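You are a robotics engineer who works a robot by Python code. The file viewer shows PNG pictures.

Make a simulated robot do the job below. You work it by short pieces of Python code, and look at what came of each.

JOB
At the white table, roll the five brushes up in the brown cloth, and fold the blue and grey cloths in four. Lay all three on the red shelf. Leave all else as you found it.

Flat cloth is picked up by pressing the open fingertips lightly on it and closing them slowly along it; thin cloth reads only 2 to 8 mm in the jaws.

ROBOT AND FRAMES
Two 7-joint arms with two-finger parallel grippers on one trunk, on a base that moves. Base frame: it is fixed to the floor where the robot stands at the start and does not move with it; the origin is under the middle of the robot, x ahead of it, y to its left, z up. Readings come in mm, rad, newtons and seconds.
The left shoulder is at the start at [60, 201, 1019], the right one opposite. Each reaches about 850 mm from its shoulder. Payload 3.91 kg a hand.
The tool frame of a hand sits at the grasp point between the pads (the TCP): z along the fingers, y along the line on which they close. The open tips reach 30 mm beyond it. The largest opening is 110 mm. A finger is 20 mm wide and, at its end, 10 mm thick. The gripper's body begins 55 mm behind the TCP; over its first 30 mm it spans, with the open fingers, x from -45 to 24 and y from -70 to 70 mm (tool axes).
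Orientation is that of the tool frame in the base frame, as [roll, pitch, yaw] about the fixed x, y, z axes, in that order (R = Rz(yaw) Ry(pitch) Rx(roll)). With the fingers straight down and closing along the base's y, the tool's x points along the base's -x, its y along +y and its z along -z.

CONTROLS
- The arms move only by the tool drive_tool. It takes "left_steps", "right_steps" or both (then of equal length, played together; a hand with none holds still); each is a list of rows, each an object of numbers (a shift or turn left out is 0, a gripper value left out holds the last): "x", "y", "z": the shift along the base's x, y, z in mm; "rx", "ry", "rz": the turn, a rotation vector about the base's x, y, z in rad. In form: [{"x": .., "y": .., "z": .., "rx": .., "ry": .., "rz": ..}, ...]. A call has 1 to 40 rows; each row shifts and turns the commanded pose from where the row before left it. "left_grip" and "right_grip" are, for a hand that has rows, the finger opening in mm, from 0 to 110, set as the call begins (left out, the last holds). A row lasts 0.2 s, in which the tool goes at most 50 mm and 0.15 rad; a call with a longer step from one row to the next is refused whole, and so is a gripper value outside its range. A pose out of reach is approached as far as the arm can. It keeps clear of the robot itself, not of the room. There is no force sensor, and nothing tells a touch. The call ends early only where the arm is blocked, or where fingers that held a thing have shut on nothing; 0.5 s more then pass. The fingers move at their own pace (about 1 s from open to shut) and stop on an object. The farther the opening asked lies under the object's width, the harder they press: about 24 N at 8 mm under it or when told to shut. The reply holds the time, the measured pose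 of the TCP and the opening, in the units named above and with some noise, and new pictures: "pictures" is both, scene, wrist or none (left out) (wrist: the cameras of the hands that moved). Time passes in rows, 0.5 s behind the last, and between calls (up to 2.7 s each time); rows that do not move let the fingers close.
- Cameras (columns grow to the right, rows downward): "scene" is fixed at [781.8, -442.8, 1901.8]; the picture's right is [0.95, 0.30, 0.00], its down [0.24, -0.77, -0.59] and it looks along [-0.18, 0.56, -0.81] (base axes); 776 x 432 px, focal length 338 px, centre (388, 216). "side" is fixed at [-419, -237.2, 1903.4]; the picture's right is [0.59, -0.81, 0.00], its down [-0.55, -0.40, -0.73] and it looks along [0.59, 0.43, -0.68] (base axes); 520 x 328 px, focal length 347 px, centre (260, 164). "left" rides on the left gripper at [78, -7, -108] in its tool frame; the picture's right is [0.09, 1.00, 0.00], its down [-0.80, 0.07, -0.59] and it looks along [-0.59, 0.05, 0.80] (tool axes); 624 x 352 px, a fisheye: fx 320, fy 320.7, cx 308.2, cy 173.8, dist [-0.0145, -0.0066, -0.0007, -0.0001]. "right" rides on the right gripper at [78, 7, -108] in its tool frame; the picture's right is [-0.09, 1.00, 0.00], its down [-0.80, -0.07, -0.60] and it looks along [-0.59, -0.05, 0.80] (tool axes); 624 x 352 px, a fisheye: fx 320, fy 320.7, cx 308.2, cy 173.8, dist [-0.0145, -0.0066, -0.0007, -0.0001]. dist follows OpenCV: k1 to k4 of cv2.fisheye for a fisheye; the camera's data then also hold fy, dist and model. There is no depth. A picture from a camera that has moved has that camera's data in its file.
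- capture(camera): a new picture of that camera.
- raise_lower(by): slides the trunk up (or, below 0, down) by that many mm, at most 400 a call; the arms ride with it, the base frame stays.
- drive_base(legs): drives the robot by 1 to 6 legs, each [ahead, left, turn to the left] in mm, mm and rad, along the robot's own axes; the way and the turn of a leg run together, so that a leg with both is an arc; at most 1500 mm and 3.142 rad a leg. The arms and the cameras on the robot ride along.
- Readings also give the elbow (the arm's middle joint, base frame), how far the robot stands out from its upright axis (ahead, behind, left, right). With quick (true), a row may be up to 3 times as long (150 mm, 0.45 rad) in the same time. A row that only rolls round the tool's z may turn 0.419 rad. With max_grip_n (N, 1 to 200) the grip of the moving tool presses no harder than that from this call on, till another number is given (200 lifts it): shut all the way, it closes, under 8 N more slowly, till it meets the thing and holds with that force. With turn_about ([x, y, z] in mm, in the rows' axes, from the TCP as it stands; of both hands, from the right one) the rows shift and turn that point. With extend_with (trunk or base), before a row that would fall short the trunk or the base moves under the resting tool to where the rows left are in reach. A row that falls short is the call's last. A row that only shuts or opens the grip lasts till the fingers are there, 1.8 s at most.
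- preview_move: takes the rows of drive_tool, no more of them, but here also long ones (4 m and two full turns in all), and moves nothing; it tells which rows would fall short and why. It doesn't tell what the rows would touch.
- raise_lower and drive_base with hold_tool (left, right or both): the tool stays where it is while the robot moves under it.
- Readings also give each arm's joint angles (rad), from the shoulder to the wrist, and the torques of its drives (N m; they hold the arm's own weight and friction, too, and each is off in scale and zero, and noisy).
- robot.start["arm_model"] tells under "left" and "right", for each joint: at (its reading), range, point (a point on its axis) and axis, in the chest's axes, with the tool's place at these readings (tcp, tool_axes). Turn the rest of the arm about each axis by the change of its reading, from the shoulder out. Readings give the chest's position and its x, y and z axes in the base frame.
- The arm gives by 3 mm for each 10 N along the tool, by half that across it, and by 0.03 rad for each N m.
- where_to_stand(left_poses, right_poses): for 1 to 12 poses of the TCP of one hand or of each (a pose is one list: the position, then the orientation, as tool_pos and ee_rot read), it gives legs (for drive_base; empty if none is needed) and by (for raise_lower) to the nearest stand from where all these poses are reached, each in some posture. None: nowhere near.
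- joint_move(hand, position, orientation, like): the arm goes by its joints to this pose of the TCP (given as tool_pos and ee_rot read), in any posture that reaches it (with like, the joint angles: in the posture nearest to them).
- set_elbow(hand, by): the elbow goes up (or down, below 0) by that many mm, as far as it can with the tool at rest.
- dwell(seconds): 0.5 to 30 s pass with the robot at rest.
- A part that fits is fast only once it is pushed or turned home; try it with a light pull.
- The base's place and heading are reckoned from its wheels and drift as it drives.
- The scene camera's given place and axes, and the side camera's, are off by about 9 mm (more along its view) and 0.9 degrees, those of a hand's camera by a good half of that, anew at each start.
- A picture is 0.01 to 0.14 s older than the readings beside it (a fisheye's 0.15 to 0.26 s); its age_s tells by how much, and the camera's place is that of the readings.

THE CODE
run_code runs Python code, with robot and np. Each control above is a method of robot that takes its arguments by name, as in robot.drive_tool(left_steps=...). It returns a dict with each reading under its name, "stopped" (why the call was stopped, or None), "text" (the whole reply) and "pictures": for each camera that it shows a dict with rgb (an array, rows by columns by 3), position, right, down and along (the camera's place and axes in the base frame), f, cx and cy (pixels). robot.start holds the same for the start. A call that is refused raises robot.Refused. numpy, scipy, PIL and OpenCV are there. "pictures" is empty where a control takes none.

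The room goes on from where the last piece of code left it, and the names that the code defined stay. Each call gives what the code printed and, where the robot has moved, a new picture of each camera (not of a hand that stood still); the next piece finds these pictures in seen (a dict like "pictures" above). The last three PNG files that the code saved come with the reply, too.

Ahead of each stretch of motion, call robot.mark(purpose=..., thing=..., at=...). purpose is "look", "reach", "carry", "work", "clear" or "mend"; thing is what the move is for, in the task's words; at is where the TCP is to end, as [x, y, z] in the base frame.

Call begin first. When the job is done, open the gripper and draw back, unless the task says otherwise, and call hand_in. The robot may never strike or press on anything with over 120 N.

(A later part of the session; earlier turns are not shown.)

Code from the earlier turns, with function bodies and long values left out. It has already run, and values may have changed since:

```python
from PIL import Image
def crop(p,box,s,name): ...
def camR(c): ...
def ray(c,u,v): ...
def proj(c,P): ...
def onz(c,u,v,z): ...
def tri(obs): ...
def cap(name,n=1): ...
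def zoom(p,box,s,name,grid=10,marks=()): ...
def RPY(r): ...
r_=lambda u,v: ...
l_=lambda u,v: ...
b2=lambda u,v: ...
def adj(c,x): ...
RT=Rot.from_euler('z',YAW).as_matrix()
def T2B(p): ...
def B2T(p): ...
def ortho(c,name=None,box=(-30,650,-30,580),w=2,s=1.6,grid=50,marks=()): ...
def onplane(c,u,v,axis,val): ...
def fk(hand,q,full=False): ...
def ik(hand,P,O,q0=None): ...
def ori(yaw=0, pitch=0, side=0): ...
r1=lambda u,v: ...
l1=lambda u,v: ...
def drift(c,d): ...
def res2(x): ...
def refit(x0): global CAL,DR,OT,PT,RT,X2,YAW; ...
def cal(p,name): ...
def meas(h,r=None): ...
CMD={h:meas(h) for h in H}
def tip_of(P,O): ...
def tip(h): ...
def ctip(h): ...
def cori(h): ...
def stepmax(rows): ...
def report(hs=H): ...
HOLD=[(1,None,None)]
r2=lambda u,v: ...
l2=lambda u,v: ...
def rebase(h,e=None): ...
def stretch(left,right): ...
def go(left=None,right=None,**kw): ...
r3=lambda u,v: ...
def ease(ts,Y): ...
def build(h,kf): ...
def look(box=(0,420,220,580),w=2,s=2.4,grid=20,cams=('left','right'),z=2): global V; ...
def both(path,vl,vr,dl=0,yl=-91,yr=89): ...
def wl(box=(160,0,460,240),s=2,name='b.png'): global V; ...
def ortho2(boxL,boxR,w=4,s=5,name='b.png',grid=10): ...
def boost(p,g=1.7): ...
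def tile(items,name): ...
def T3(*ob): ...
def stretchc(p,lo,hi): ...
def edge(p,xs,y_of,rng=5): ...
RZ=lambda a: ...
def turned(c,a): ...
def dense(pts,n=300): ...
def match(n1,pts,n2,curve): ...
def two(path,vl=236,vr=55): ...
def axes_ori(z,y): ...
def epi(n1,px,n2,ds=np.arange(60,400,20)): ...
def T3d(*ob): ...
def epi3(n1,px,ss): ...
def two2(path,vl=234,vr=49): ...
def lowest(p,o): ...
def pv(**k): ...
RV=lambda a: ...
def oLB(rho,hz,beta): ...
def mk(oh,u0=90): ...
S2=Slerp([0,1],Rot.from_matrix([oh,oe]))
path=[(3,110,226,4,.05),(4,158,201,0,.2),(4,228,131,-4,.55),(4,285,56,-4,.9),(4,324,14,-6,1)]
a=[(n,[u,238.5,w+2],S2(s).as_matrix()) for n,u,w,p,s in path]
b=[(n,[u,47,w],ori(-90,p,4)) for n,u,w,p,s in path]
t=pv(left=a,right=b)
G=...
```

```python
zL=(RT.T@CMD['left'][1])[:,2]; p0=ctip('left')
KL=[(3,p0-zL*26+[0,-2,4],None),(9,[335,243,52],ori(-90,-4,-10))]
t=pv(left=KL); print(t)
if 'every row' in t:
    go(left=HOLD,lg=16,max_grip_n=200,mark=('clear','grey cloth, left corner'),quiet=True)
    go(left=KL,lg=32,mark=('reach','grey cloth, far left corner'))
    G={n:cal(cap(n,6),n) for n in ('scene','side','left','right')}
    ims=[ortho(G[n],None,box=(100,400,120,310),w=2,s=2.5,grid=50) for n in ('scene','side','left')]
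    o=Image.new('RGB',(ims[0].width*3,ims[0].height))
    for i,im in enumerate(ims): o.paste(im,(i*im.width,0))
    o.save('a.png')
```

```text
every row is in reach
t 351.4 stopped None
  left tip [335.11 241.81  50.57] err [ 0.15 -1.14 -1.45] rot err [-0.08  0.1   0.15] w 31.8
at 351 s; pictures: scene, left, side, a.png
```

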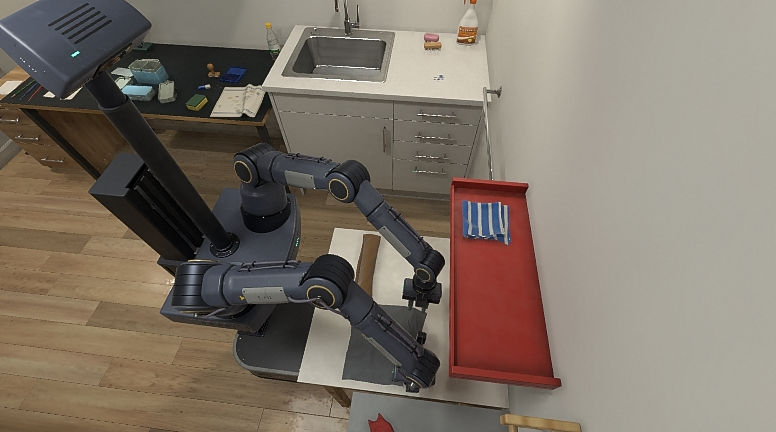

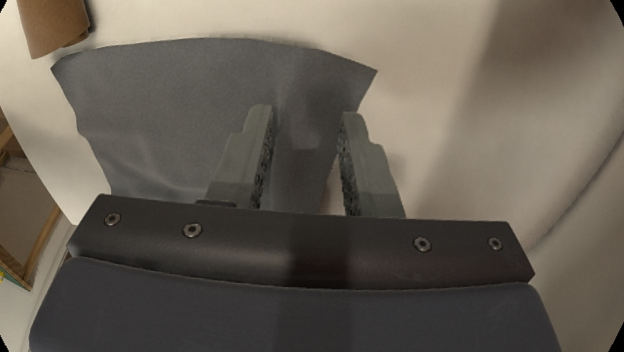

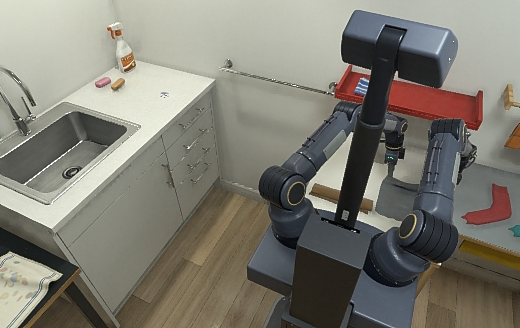

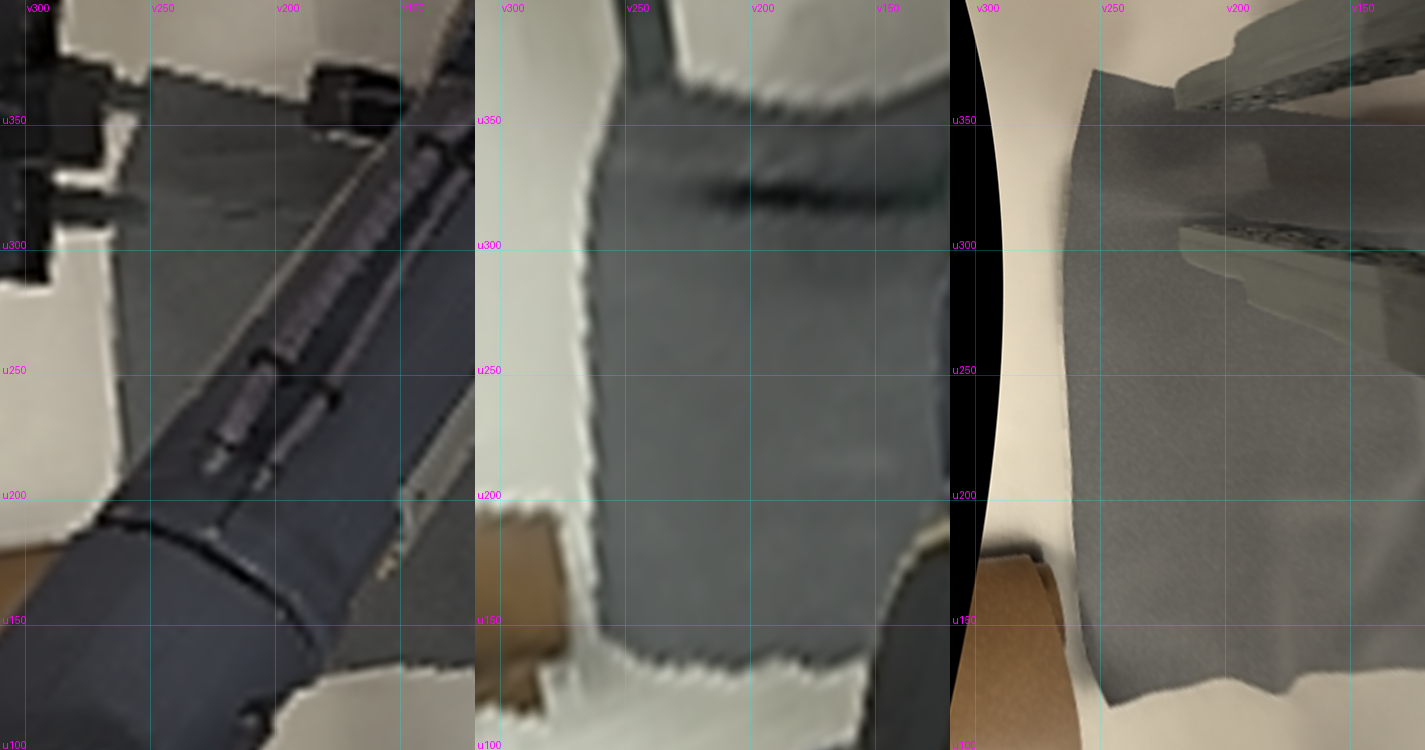

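```python
o=ori(-90,0,-3)
KL=[(4,[345,235,12],o),(2,[345,235,1.3],o)]
t=pv(left=KL); print(t)
if 'every row' in t:
    go(left=KL,mark=('reach','grey cloth, far left corner'))
    go(left=[(5,[332,235,1.3],None),(1,None,None)],lg=0,max_grip_n=20,mark=('reach','grey cloth, far left corner'))
    G={n:cal(cap(n,6),n) for n in ('scene','side','left','right')}
    ims=[ortho(G[n],None,box=(100,400,0,290),w=2,s=2.4,grid=50) for n in ('left','right')]
    o=Image.new('RGB',(ims[0].width*2,ims[0].height))
    for i,im in enumerate(ims): o.paste(im,(i*im.width,0))
    o.save('a.png')
```

```text
every row is in reach
t 352.9 stopped None
  left tip [345.53 232.84   3.97] err [ 0.53 -2.17  2.67] rot err [ 0.02 -0.02 -0.23] w 31.5
t 354.1 stopped None
  left tip [335.08 233.32   3.97] err [ 2.92 -1.69  2.67] rot err [ 0.02 -0.32 -0.05] w 2.1
at 354 s; pictures: scene, left, side, a.png
```

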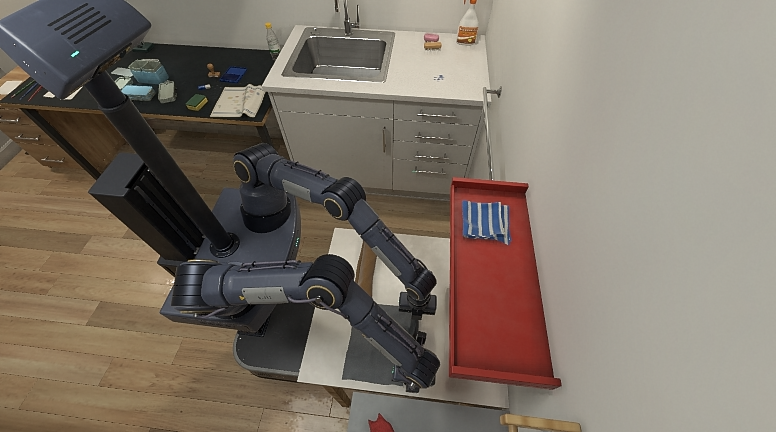

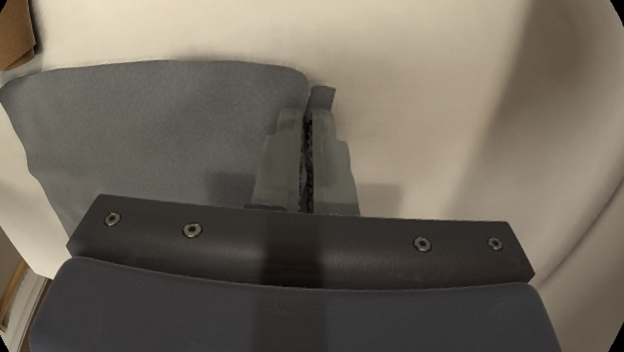

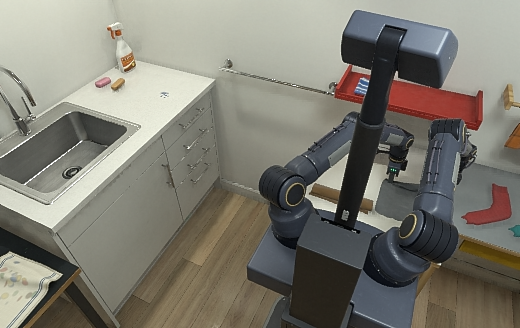

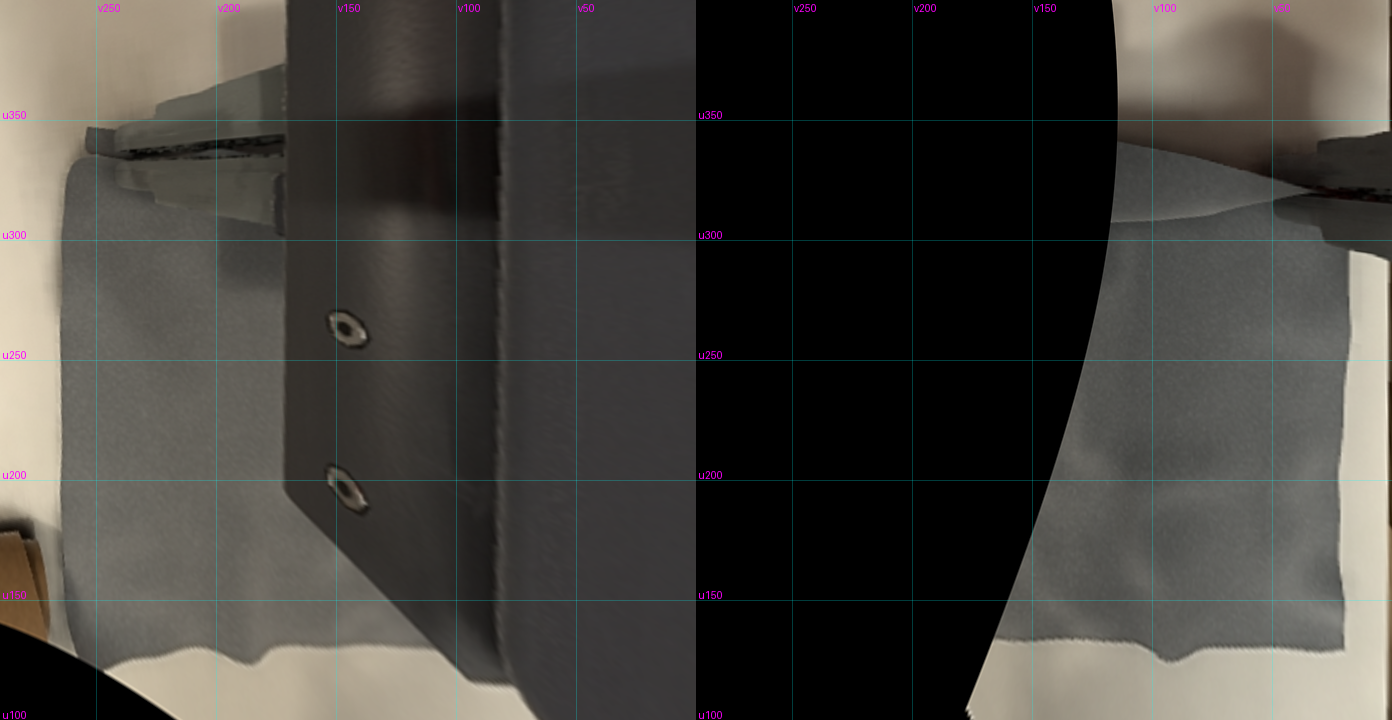

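```python
KL=[(2,[332,235,13],ori(-90,0,-5)),(3,[306,236,46],ori(-90,6,-7)),(3,[263,238,72],ori(-90,15,-8)),(3,[223,240,62],ori(-90,25,-8)),(2,[199,241,43],ori(-90,31,-7))]
KR=[(2,[324,47,17],ori(-90,-4,4)),(3,[301,49,49],ori(-90,4,3)),(3,[259,52,78],ori(-90,14,2)),(3,[217,55,66],ori(-90,25,1)),(2,[192,57,45],ori(-90,31,0))]
t=pv(left=KL+[(3,[174,242,17],ori(-90,38,-5))],right=KR+[(3,[166,58,17],ori(-90,38,0))]); print(t)
if 'every row' in t:
    go(left=KL,right=KR,mark=('work','grey cloth, first fold'))
    G={n:cal(cap(n,6),n) for n in ('scene','side','left','right')}
    ims=[ortho(G[n],None,box=(80,300,0,290),w=2,s=2.4,grid=25) for n in ('left','right')]
    o=Image.new('RGB',(ims[0].width*2,ims[0].height))
    for i,im in enumerate(ims): o.paste(im,(i*im.width,0))
    o.save('a.png')
```

```text
every row is in reach
t 357.9 stopped None
  left tip [199.9  240.31  42.47] err [ 0.94 -0.75 -0.5 ] rot err [ 0.18  0.08 -0.07] w 1.9
  right tip [190.48  56.84  44.46] err [-1.43 -0.17 -0.49] rot err [-0.    0.2   0.05] w 1.8
at 358 s; pictures: scene, right, left, side, a.png
```

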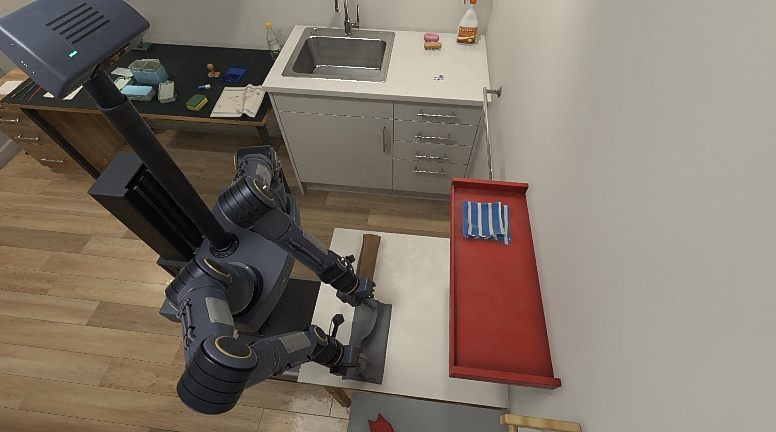

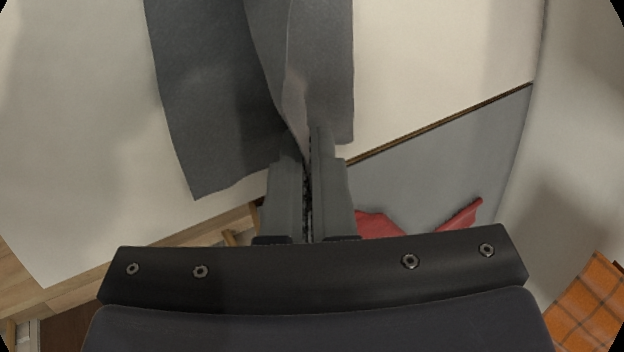

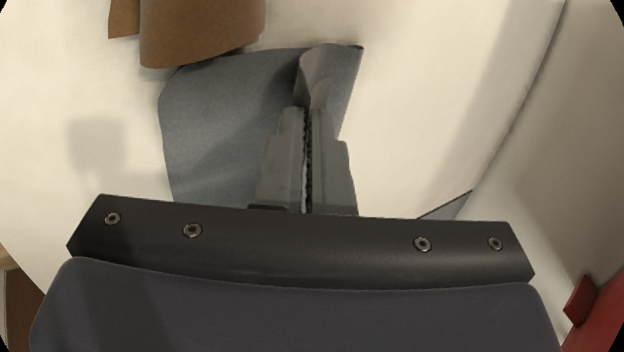

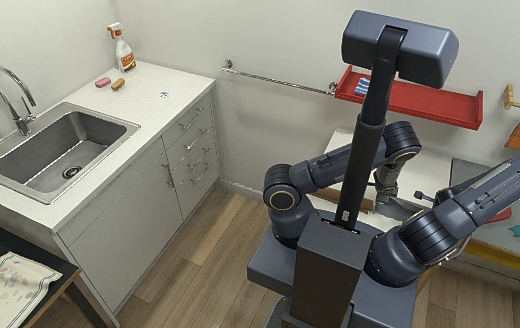

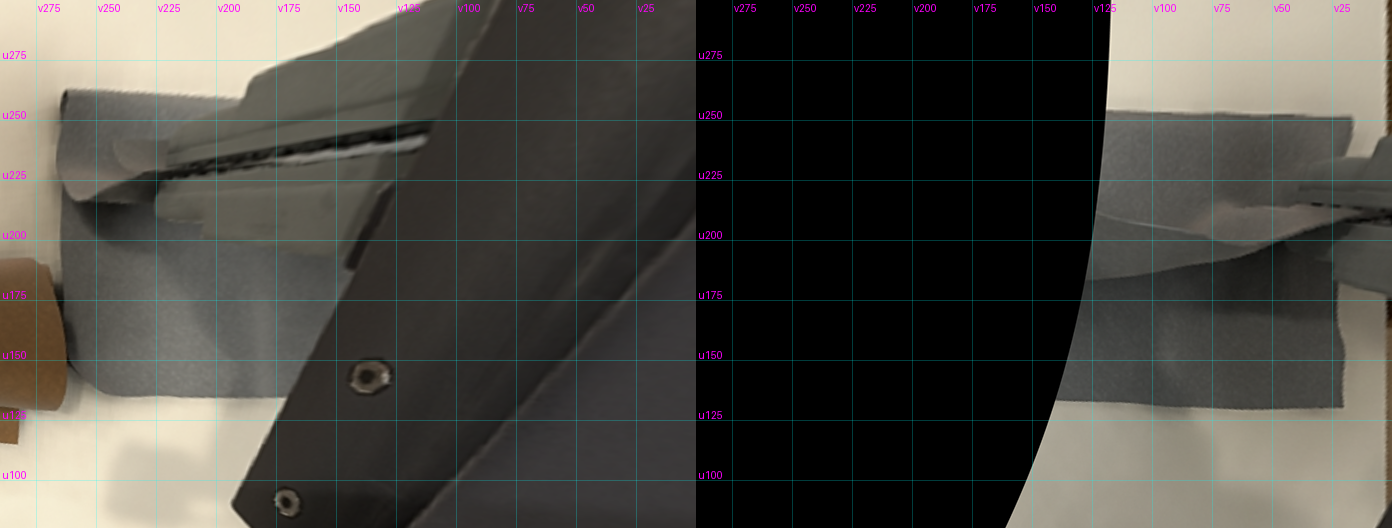

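```python
go(left=[(3,[176,241,17],ori(-90,38,-5))],right=[(3,[167,58,17],ori(-90,38,0))],mark=('work','grey cloth, first fold'))
G={n:cal(cap(n,4),n) for n in ('left','right')}
ims=[ortho(G[n],None,box=(80,300,0,290),w=2,s=2.4,grid=25) for n in ('left','right')]
o=Image.new('RGB',(ims[0].width*2,ims[0].height))
for i,im in enumerate(ims): o.paste(im,(i*im.width,0))
o.save('a.png')
```

```text
t 359.1 stopped None
  left tip [176.56 240.47  16.64] err [ 0.48 -0.53 -0.42] rot err [ 0.07 -0.19 -0.1 ] w 1.9
  right tip [165.62  58.31  16.28] err [-1.24  0.39 -0.61] rot err [-0.23  0.32  0.05] w 1.8
at 359 s; pictures: scene, right, left, side, a.png
```

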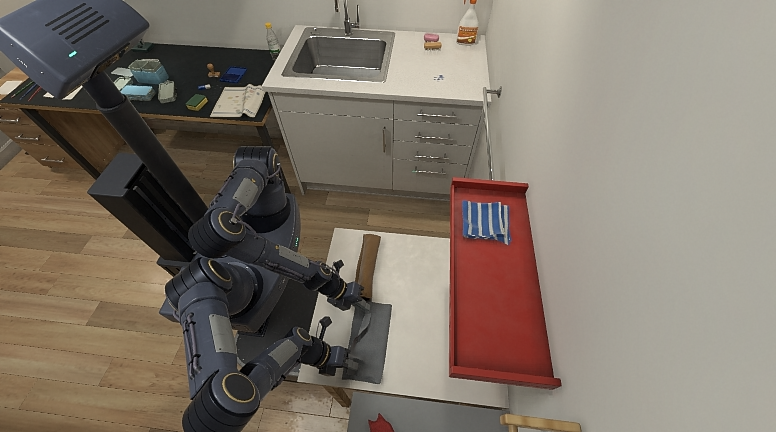

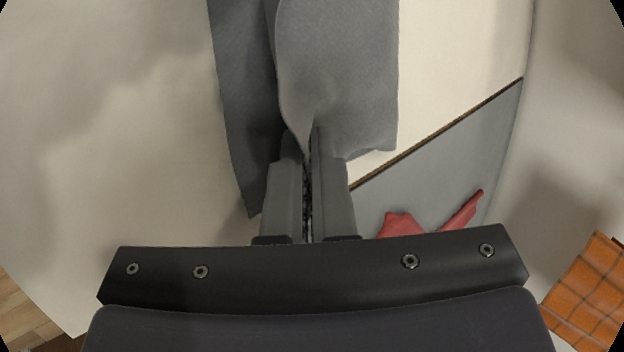

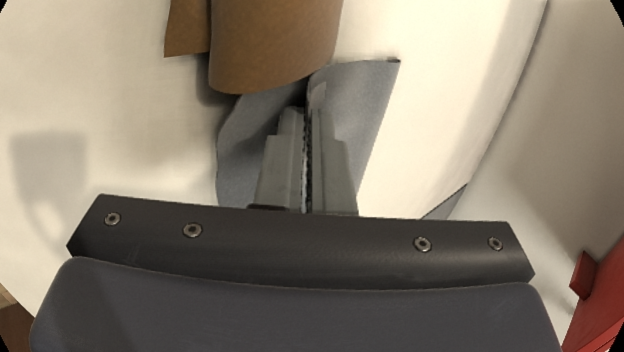

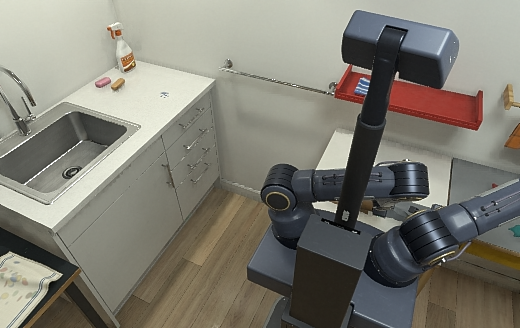

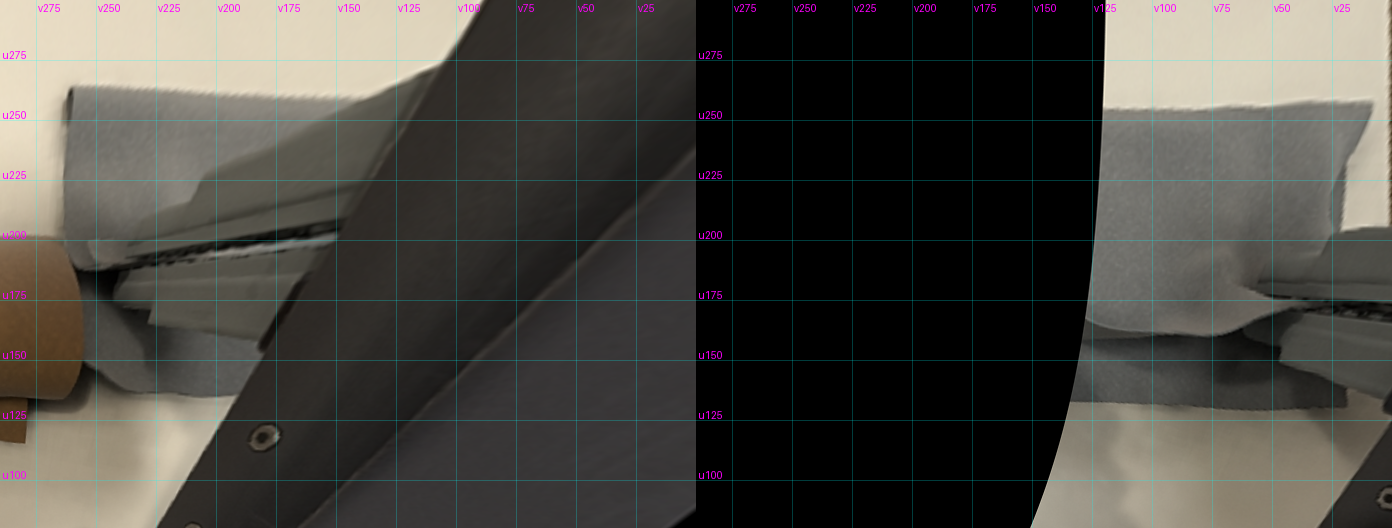

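```python
KL=[(3,[155,241,39],ori(-90,33,-5)),(3,[152,246,58],ori(-94,22,-6)),(6,[205,275,80],ori(-120,4,-8))]
KR=[(3,[141,58,19],ori(-90,38,0)),(3,[124,56,42],ori(-84,30,0)),(6,[170,42,62],ori(-45,10,0))]
t=pv(left=KL,right=KR); print(t)
if 'every row' in t:
    go(left=HOLD,right=HOLD,lg=16,rg=16,max_grip_n=200,mark=('clear','grey cloth'),quiet=True)
    go(left=KL,right=KR,mark=('clear','grey cloth','left'))
    G={n:cal(cap(n,6),n) for n in ('scene','side','left','right')}
    ims=[ortho(G[n],None,box=(90,290,-10,290),w=2,s=2.4,grid=25) for n in ('left','right','scene','side')]
    o=Image.new('RGB',(ims[0].width*2,ims[0].height*2))
    for i,im in enumerate(ims): o.paste(im,(i%2*im.width,i//2*im.height))
    o.save('a.png')
```

```text
every row is in reach
t 363.0 stopped None
  left tip [205.81 274.55  79.59] err [ 0.84 -0.46 -0.41] rot err [ 0.02  0.03 -0.22] w 15.9
  right tip [168.82  42.12  61.57] err [-1.13  0.29 -0.42] rot err [-0.34  0.1   0.03] w 15.8
at 363 s; pictures: scene, right, left, side, a.png
```

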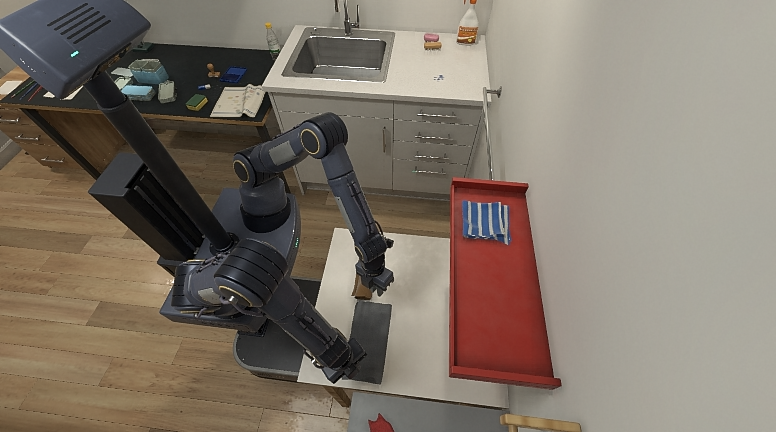

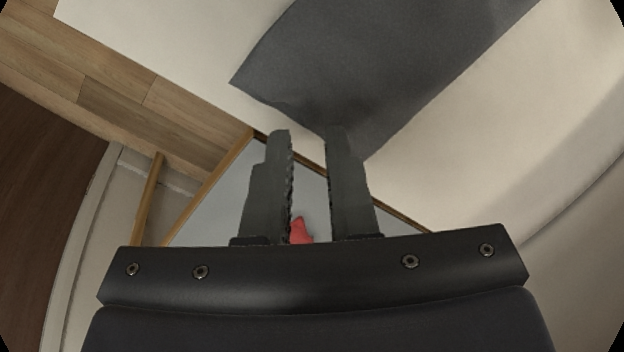

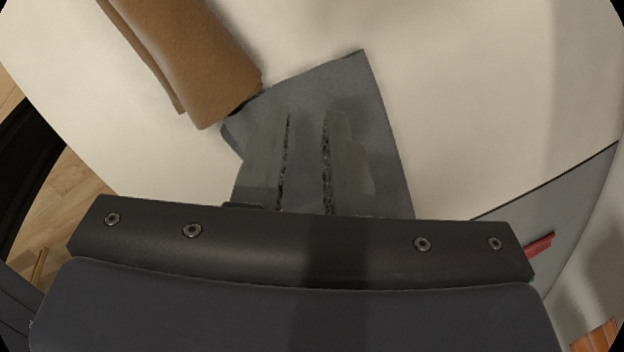

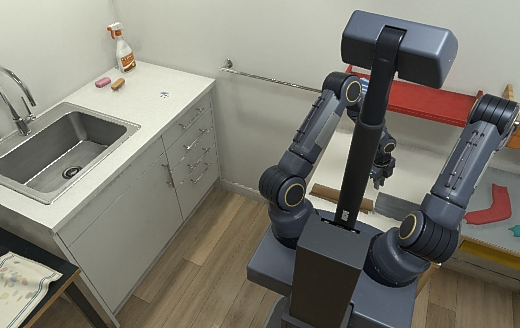

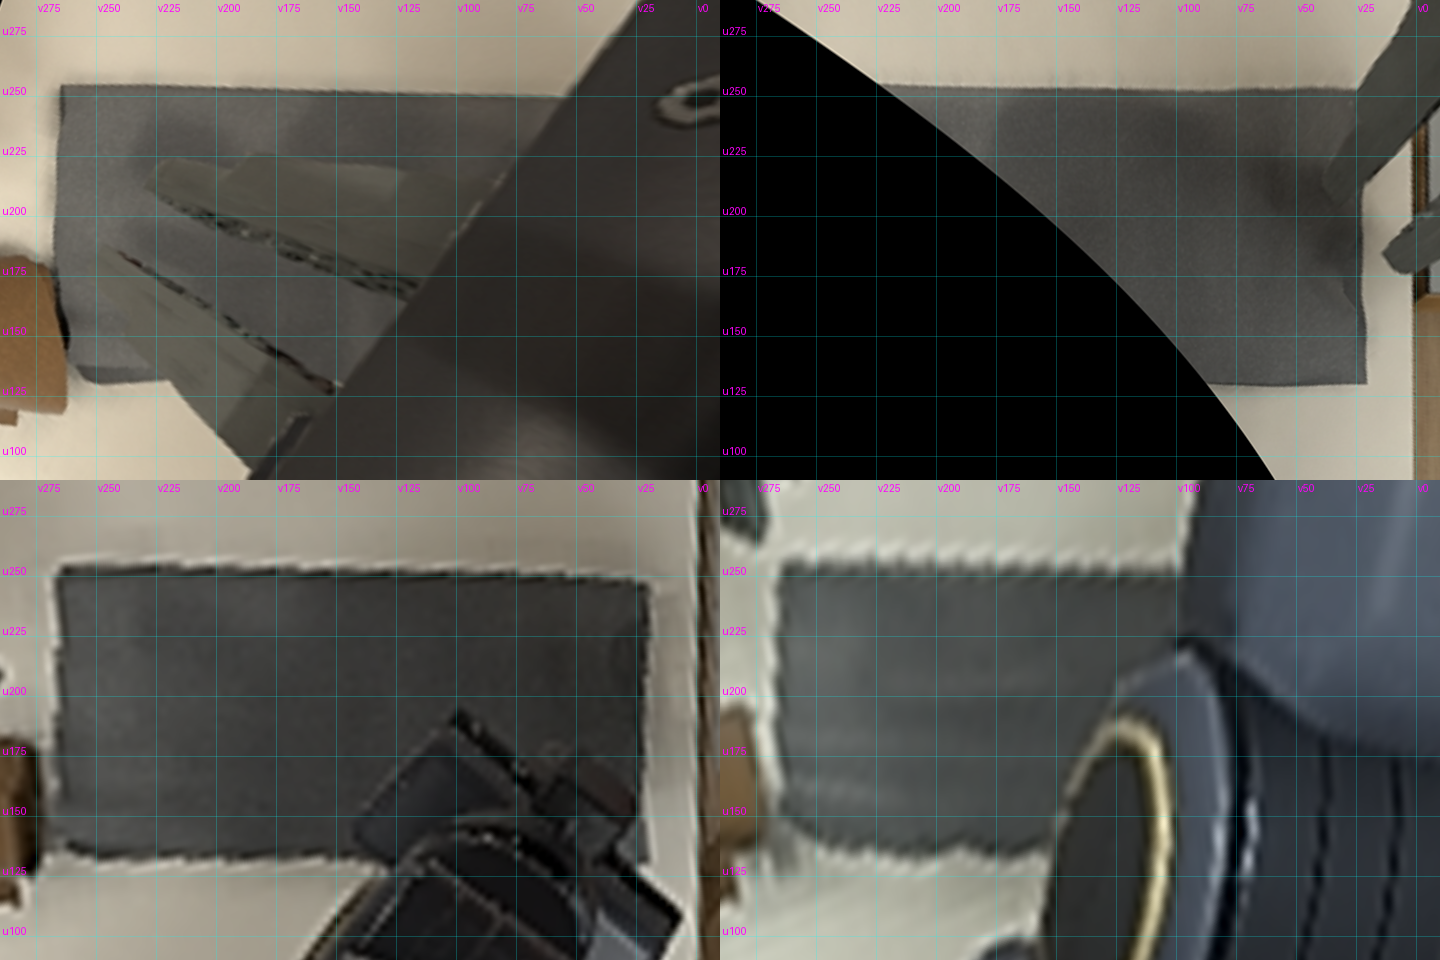

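```python
c=cal(cap('right',24),'right'); G['right']=c
ortho(stretchc(c,45,95),'a.png',box=(120,260,5,85),w=2,s=7,grid=10)
ortho(stretchc(G['left'],50,130),'b.png',box=(115,265,200,285),w=2,s=6,grid=10)
```

```text
at 363 s; pictures: a.png, b.png
```

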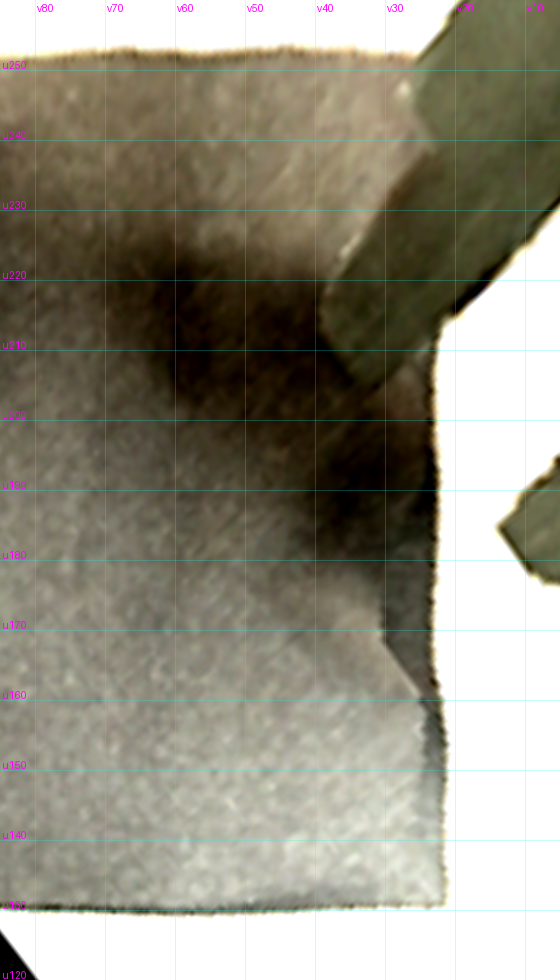

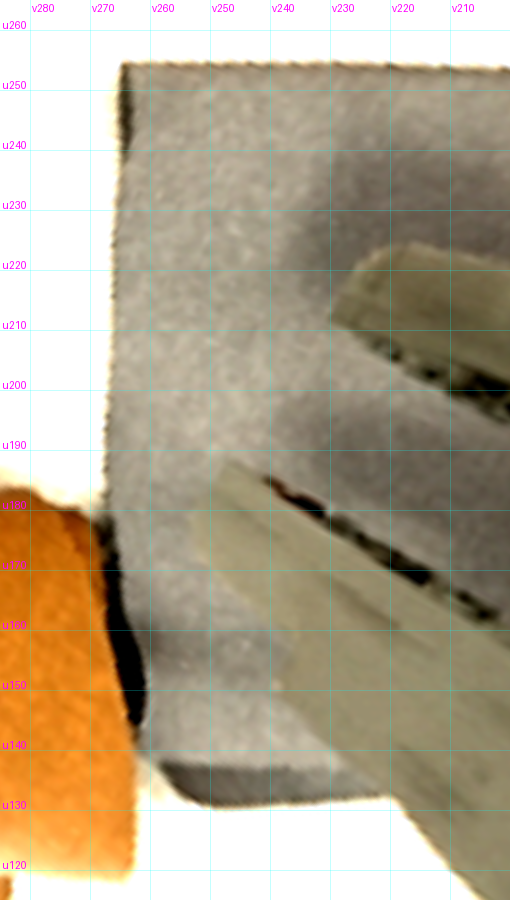

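```python
KL=[(8,[325,300,75],ori(-170,0,-8))]
KR=[(8,[183,47.5,11],ori(0,0,0.7))]
t=pv(left=KL,right=KR); print(t)
if 'every row' in t:
    go(left=KL,right=KR,lg=46,rg=42,mark=('reach','right edge of the grey cloth','right'))
    G={n:cal(cap(n,16 if n=='right' else 4),n) for n in ('scene','left','right')}
    ortho(stretchc(G['right'],35,110),'a.png',box=(120,215,5,85),w=2,s=9,grid=10)
    ortho(G['left'],'b.png',box=(90,290,-10,290),w=2,s=3,grid=25)
```

```text
every row is in reach
t 365.3 stopped None
  left tip [325.2  299.73  74.03] err [ 0.31 -0.19 -0.98] rot err [-0.15  0.2  -0.12] w 45.9
  right tip [181.74  47.54  10.33] err [-1.2   0.21 -0.67] rot err [-0.32  0.11 -0.04] w 41.9
at 365 s; pictures: scene, right, left, side, a.png, b.png
```

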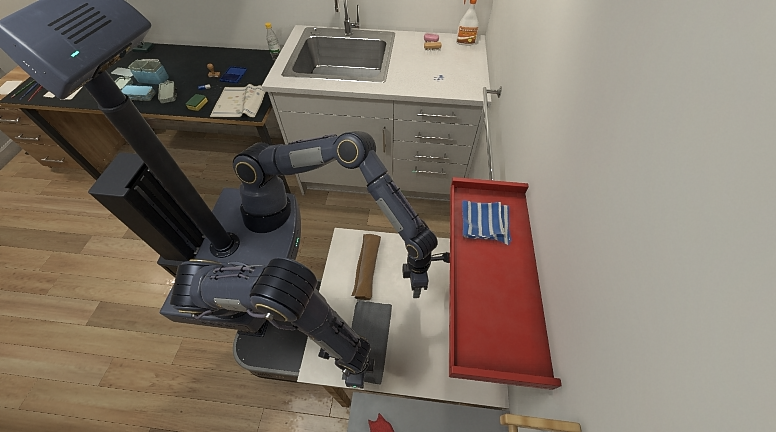

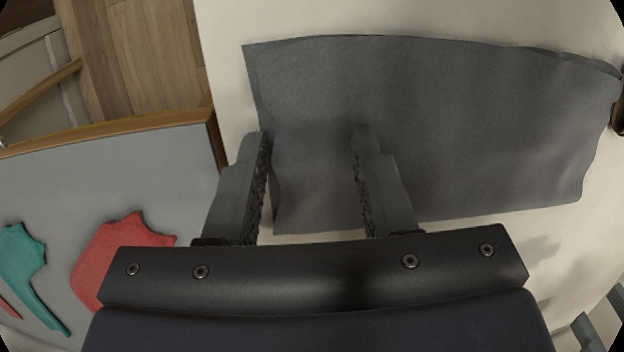

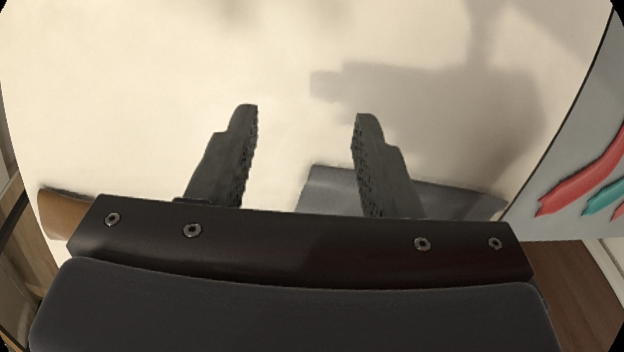

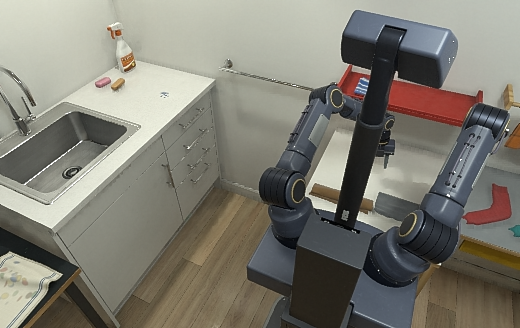

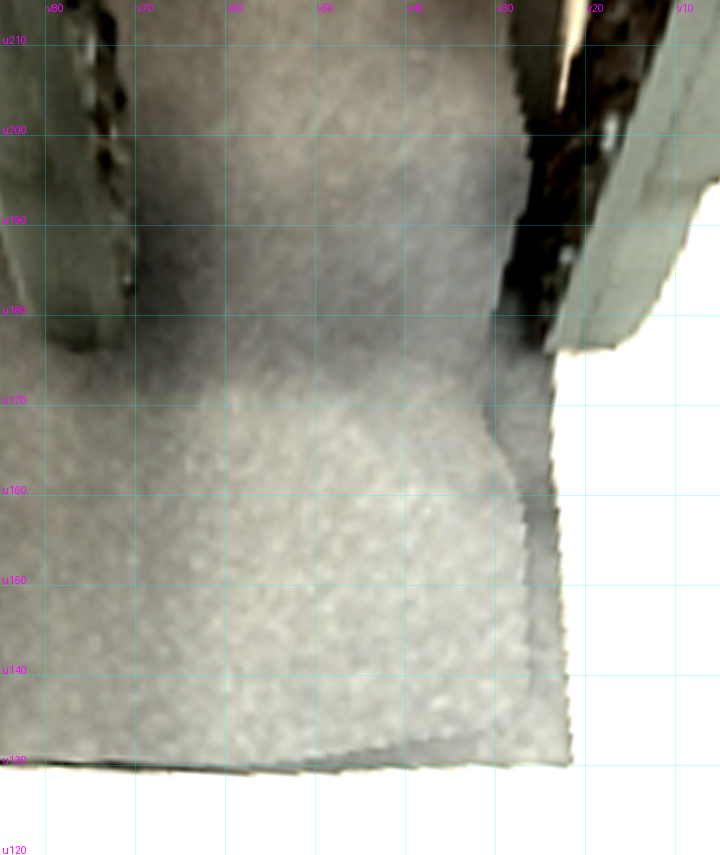

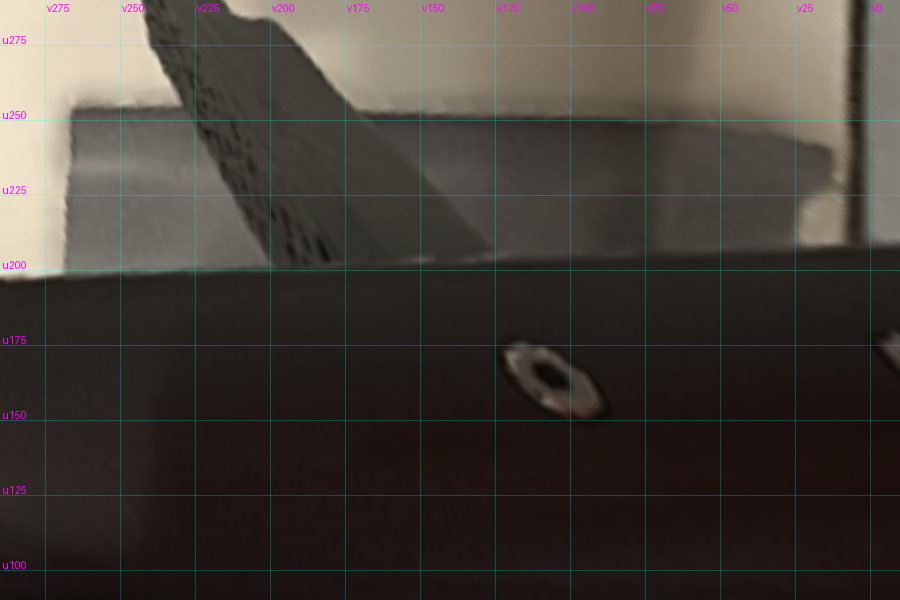

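```python
go(right=[(2,[178.5,50.4,4.5],None),(2,[178.5,50.4,1.0],None)],mark=('reach','right edge of the grey cloth'))
c0_=cal(cap('right',8),'right')
go(right=[(5,[178.5,70,1.0],None)],rg=0,max_grip_n=20,mark=('work','grey cloth, second fold'))
G={n:cal(cap(n,8),n) for n in ('scene','right')}
ims=[ortho(stretchc(c,35,140),None,box=(120,260,5,125),w=2,s=5.5,grid=20) for c in (c0_,G['right'])]
o=Image.new('RGB',(ims[0].width*2,ims[0].height))
for i,im in enumerate(ims): o.paste(im,(i*im.width,0))
o.save('a.png')
```

```text
t 366.2 stopped None
  right tip [178.05  50.44   4.03] err [-0.51  0.21  3.03] rot err [-0.32 -0.11 -0.27] w 41.7
t 367.7 stopped None
  right tip [178.66  69.6    4.03] err [ 0.04 -0.23  3.03] rot err [-0.32 -0.23 -0.16] w 9.4
at 368 s; pictures: scene, right, side, a.png
```

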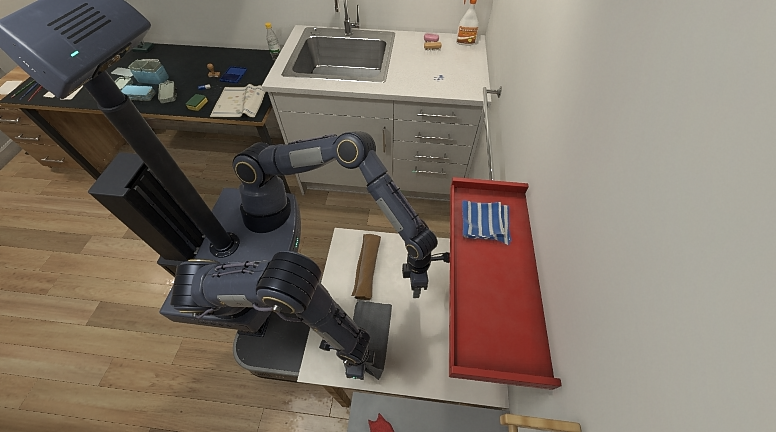

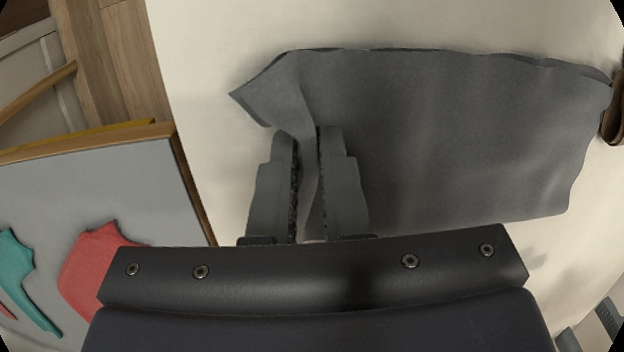

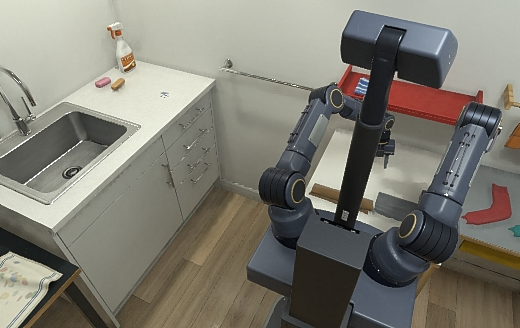

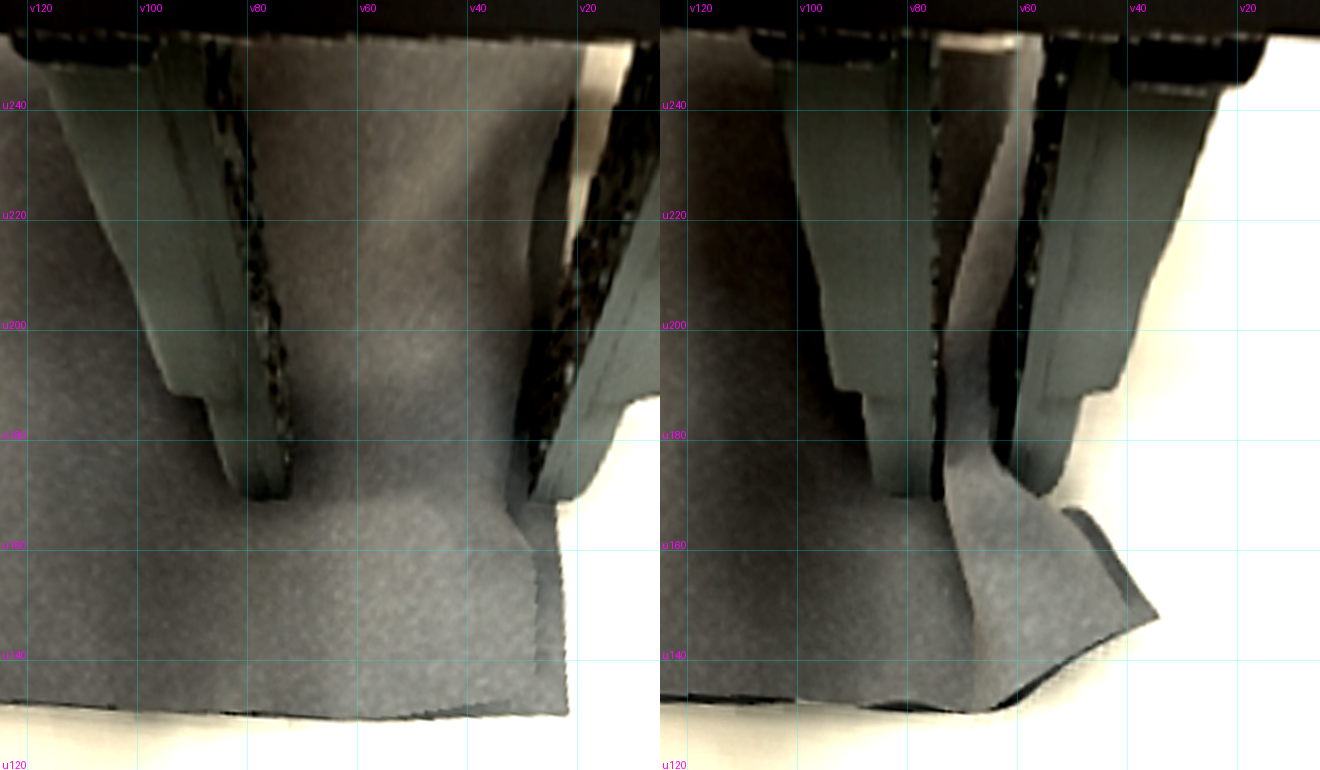

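```python
go(right=[(3,[178.5,72.5,1.0],None),(2,None,None)],rg=0,max_grip_n=200,mark=('work','grey cloth, second fold'))
G={n:cal(cap(n,8),n) for n in ('scene','right')}
tile([(stretchc(G['right'],30,130),(215,30,385,250),4.5),(stretchc(G['scene'],20,140),(340,335,400,395),10)],'a.png')
```

```text
t 368.7 stopped None
  right tip [178.75  71.02   4.13] err [ 0.13 -1.22  3.13] rot err [-0.49 -0.23 -0.27] w 7.3
at 369 s; pictures: scene, side, a.png
```

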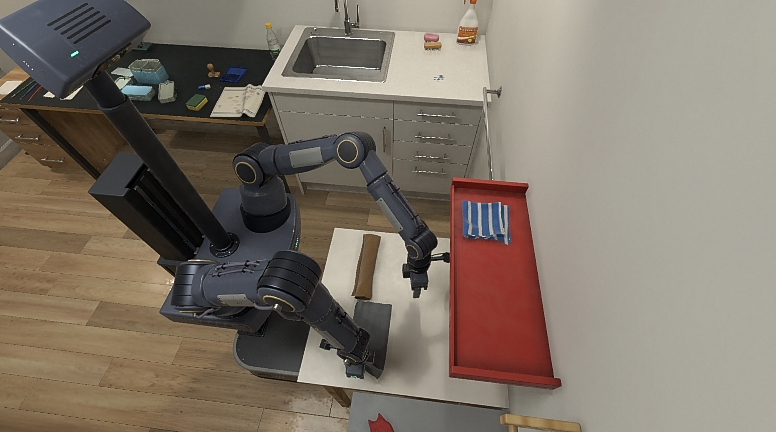

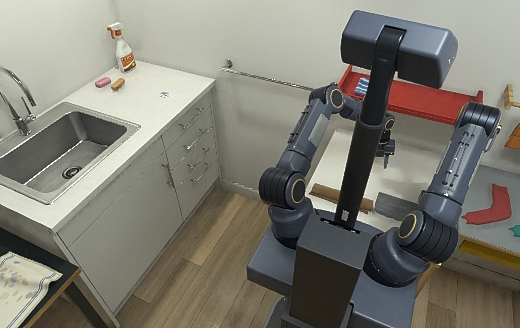

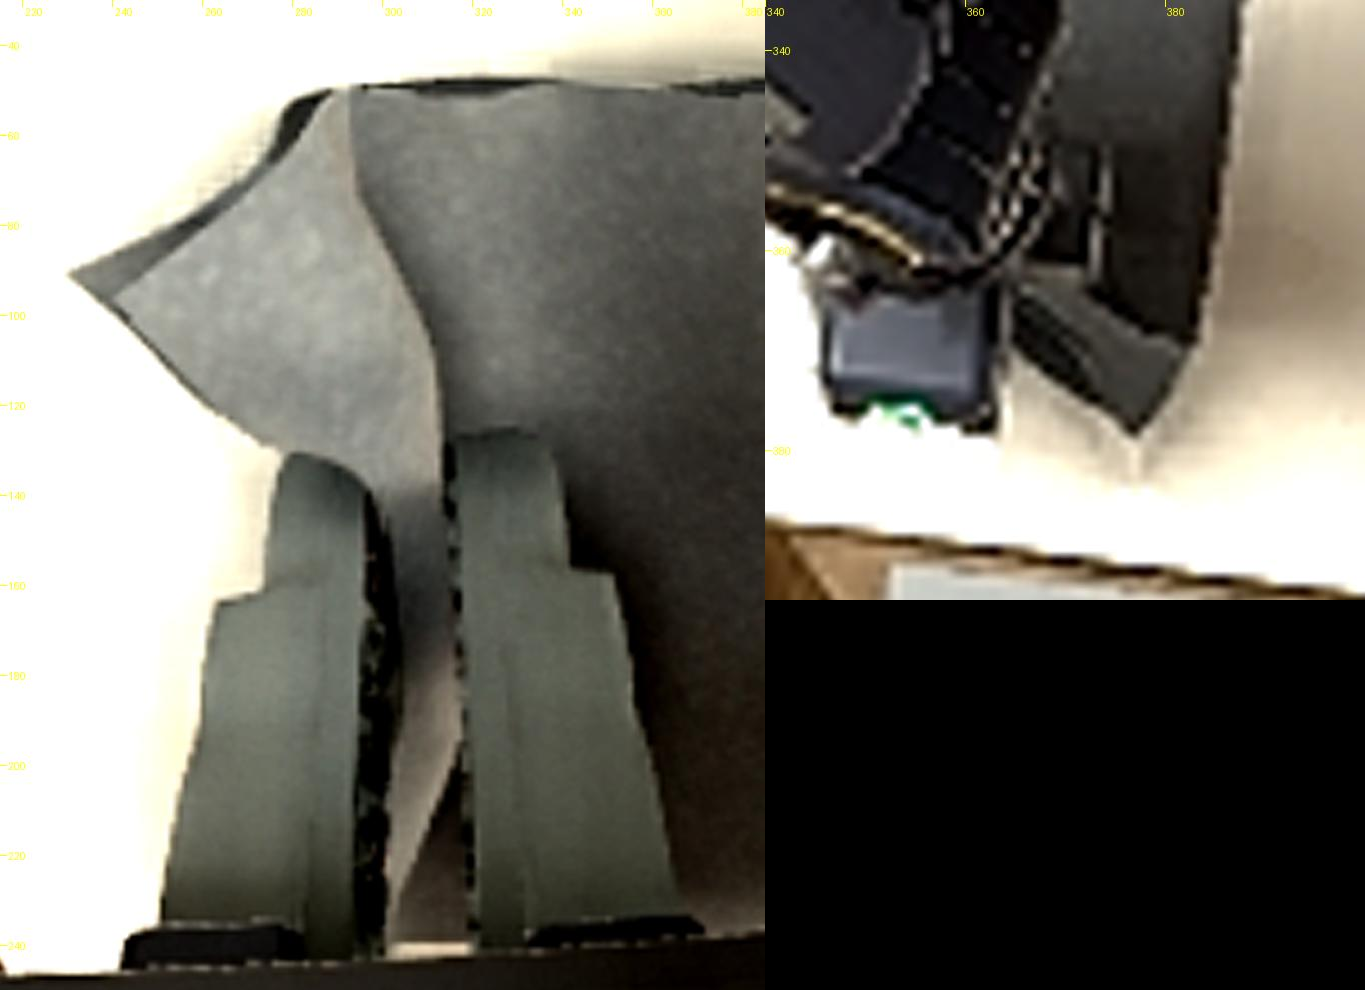

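```python
go(right=[(2,[178.5,73,8],ori(0,0,0)),(3,[178.5,84,30],ori(0,1,-3))],mark=('work','grey cloth, second fold'))
G={n:cal(cap(n,8),n) for n in ('scene','right','left','side')}
tile([(stretchc(G['right'],30,150),(215,10,415,250),4),(stretchc(G['scene'],20,170),(340,335,400,395),10)],'a.png')
```

```text
t 370.1 stopped None
  right tip [177.46  84.14  29.77] err [-0.99  0.15 -0.23] rot err [-0.01  0.08 -0.32] w 2.5
at 370 s; pictures: scene, right, side, a.png
```

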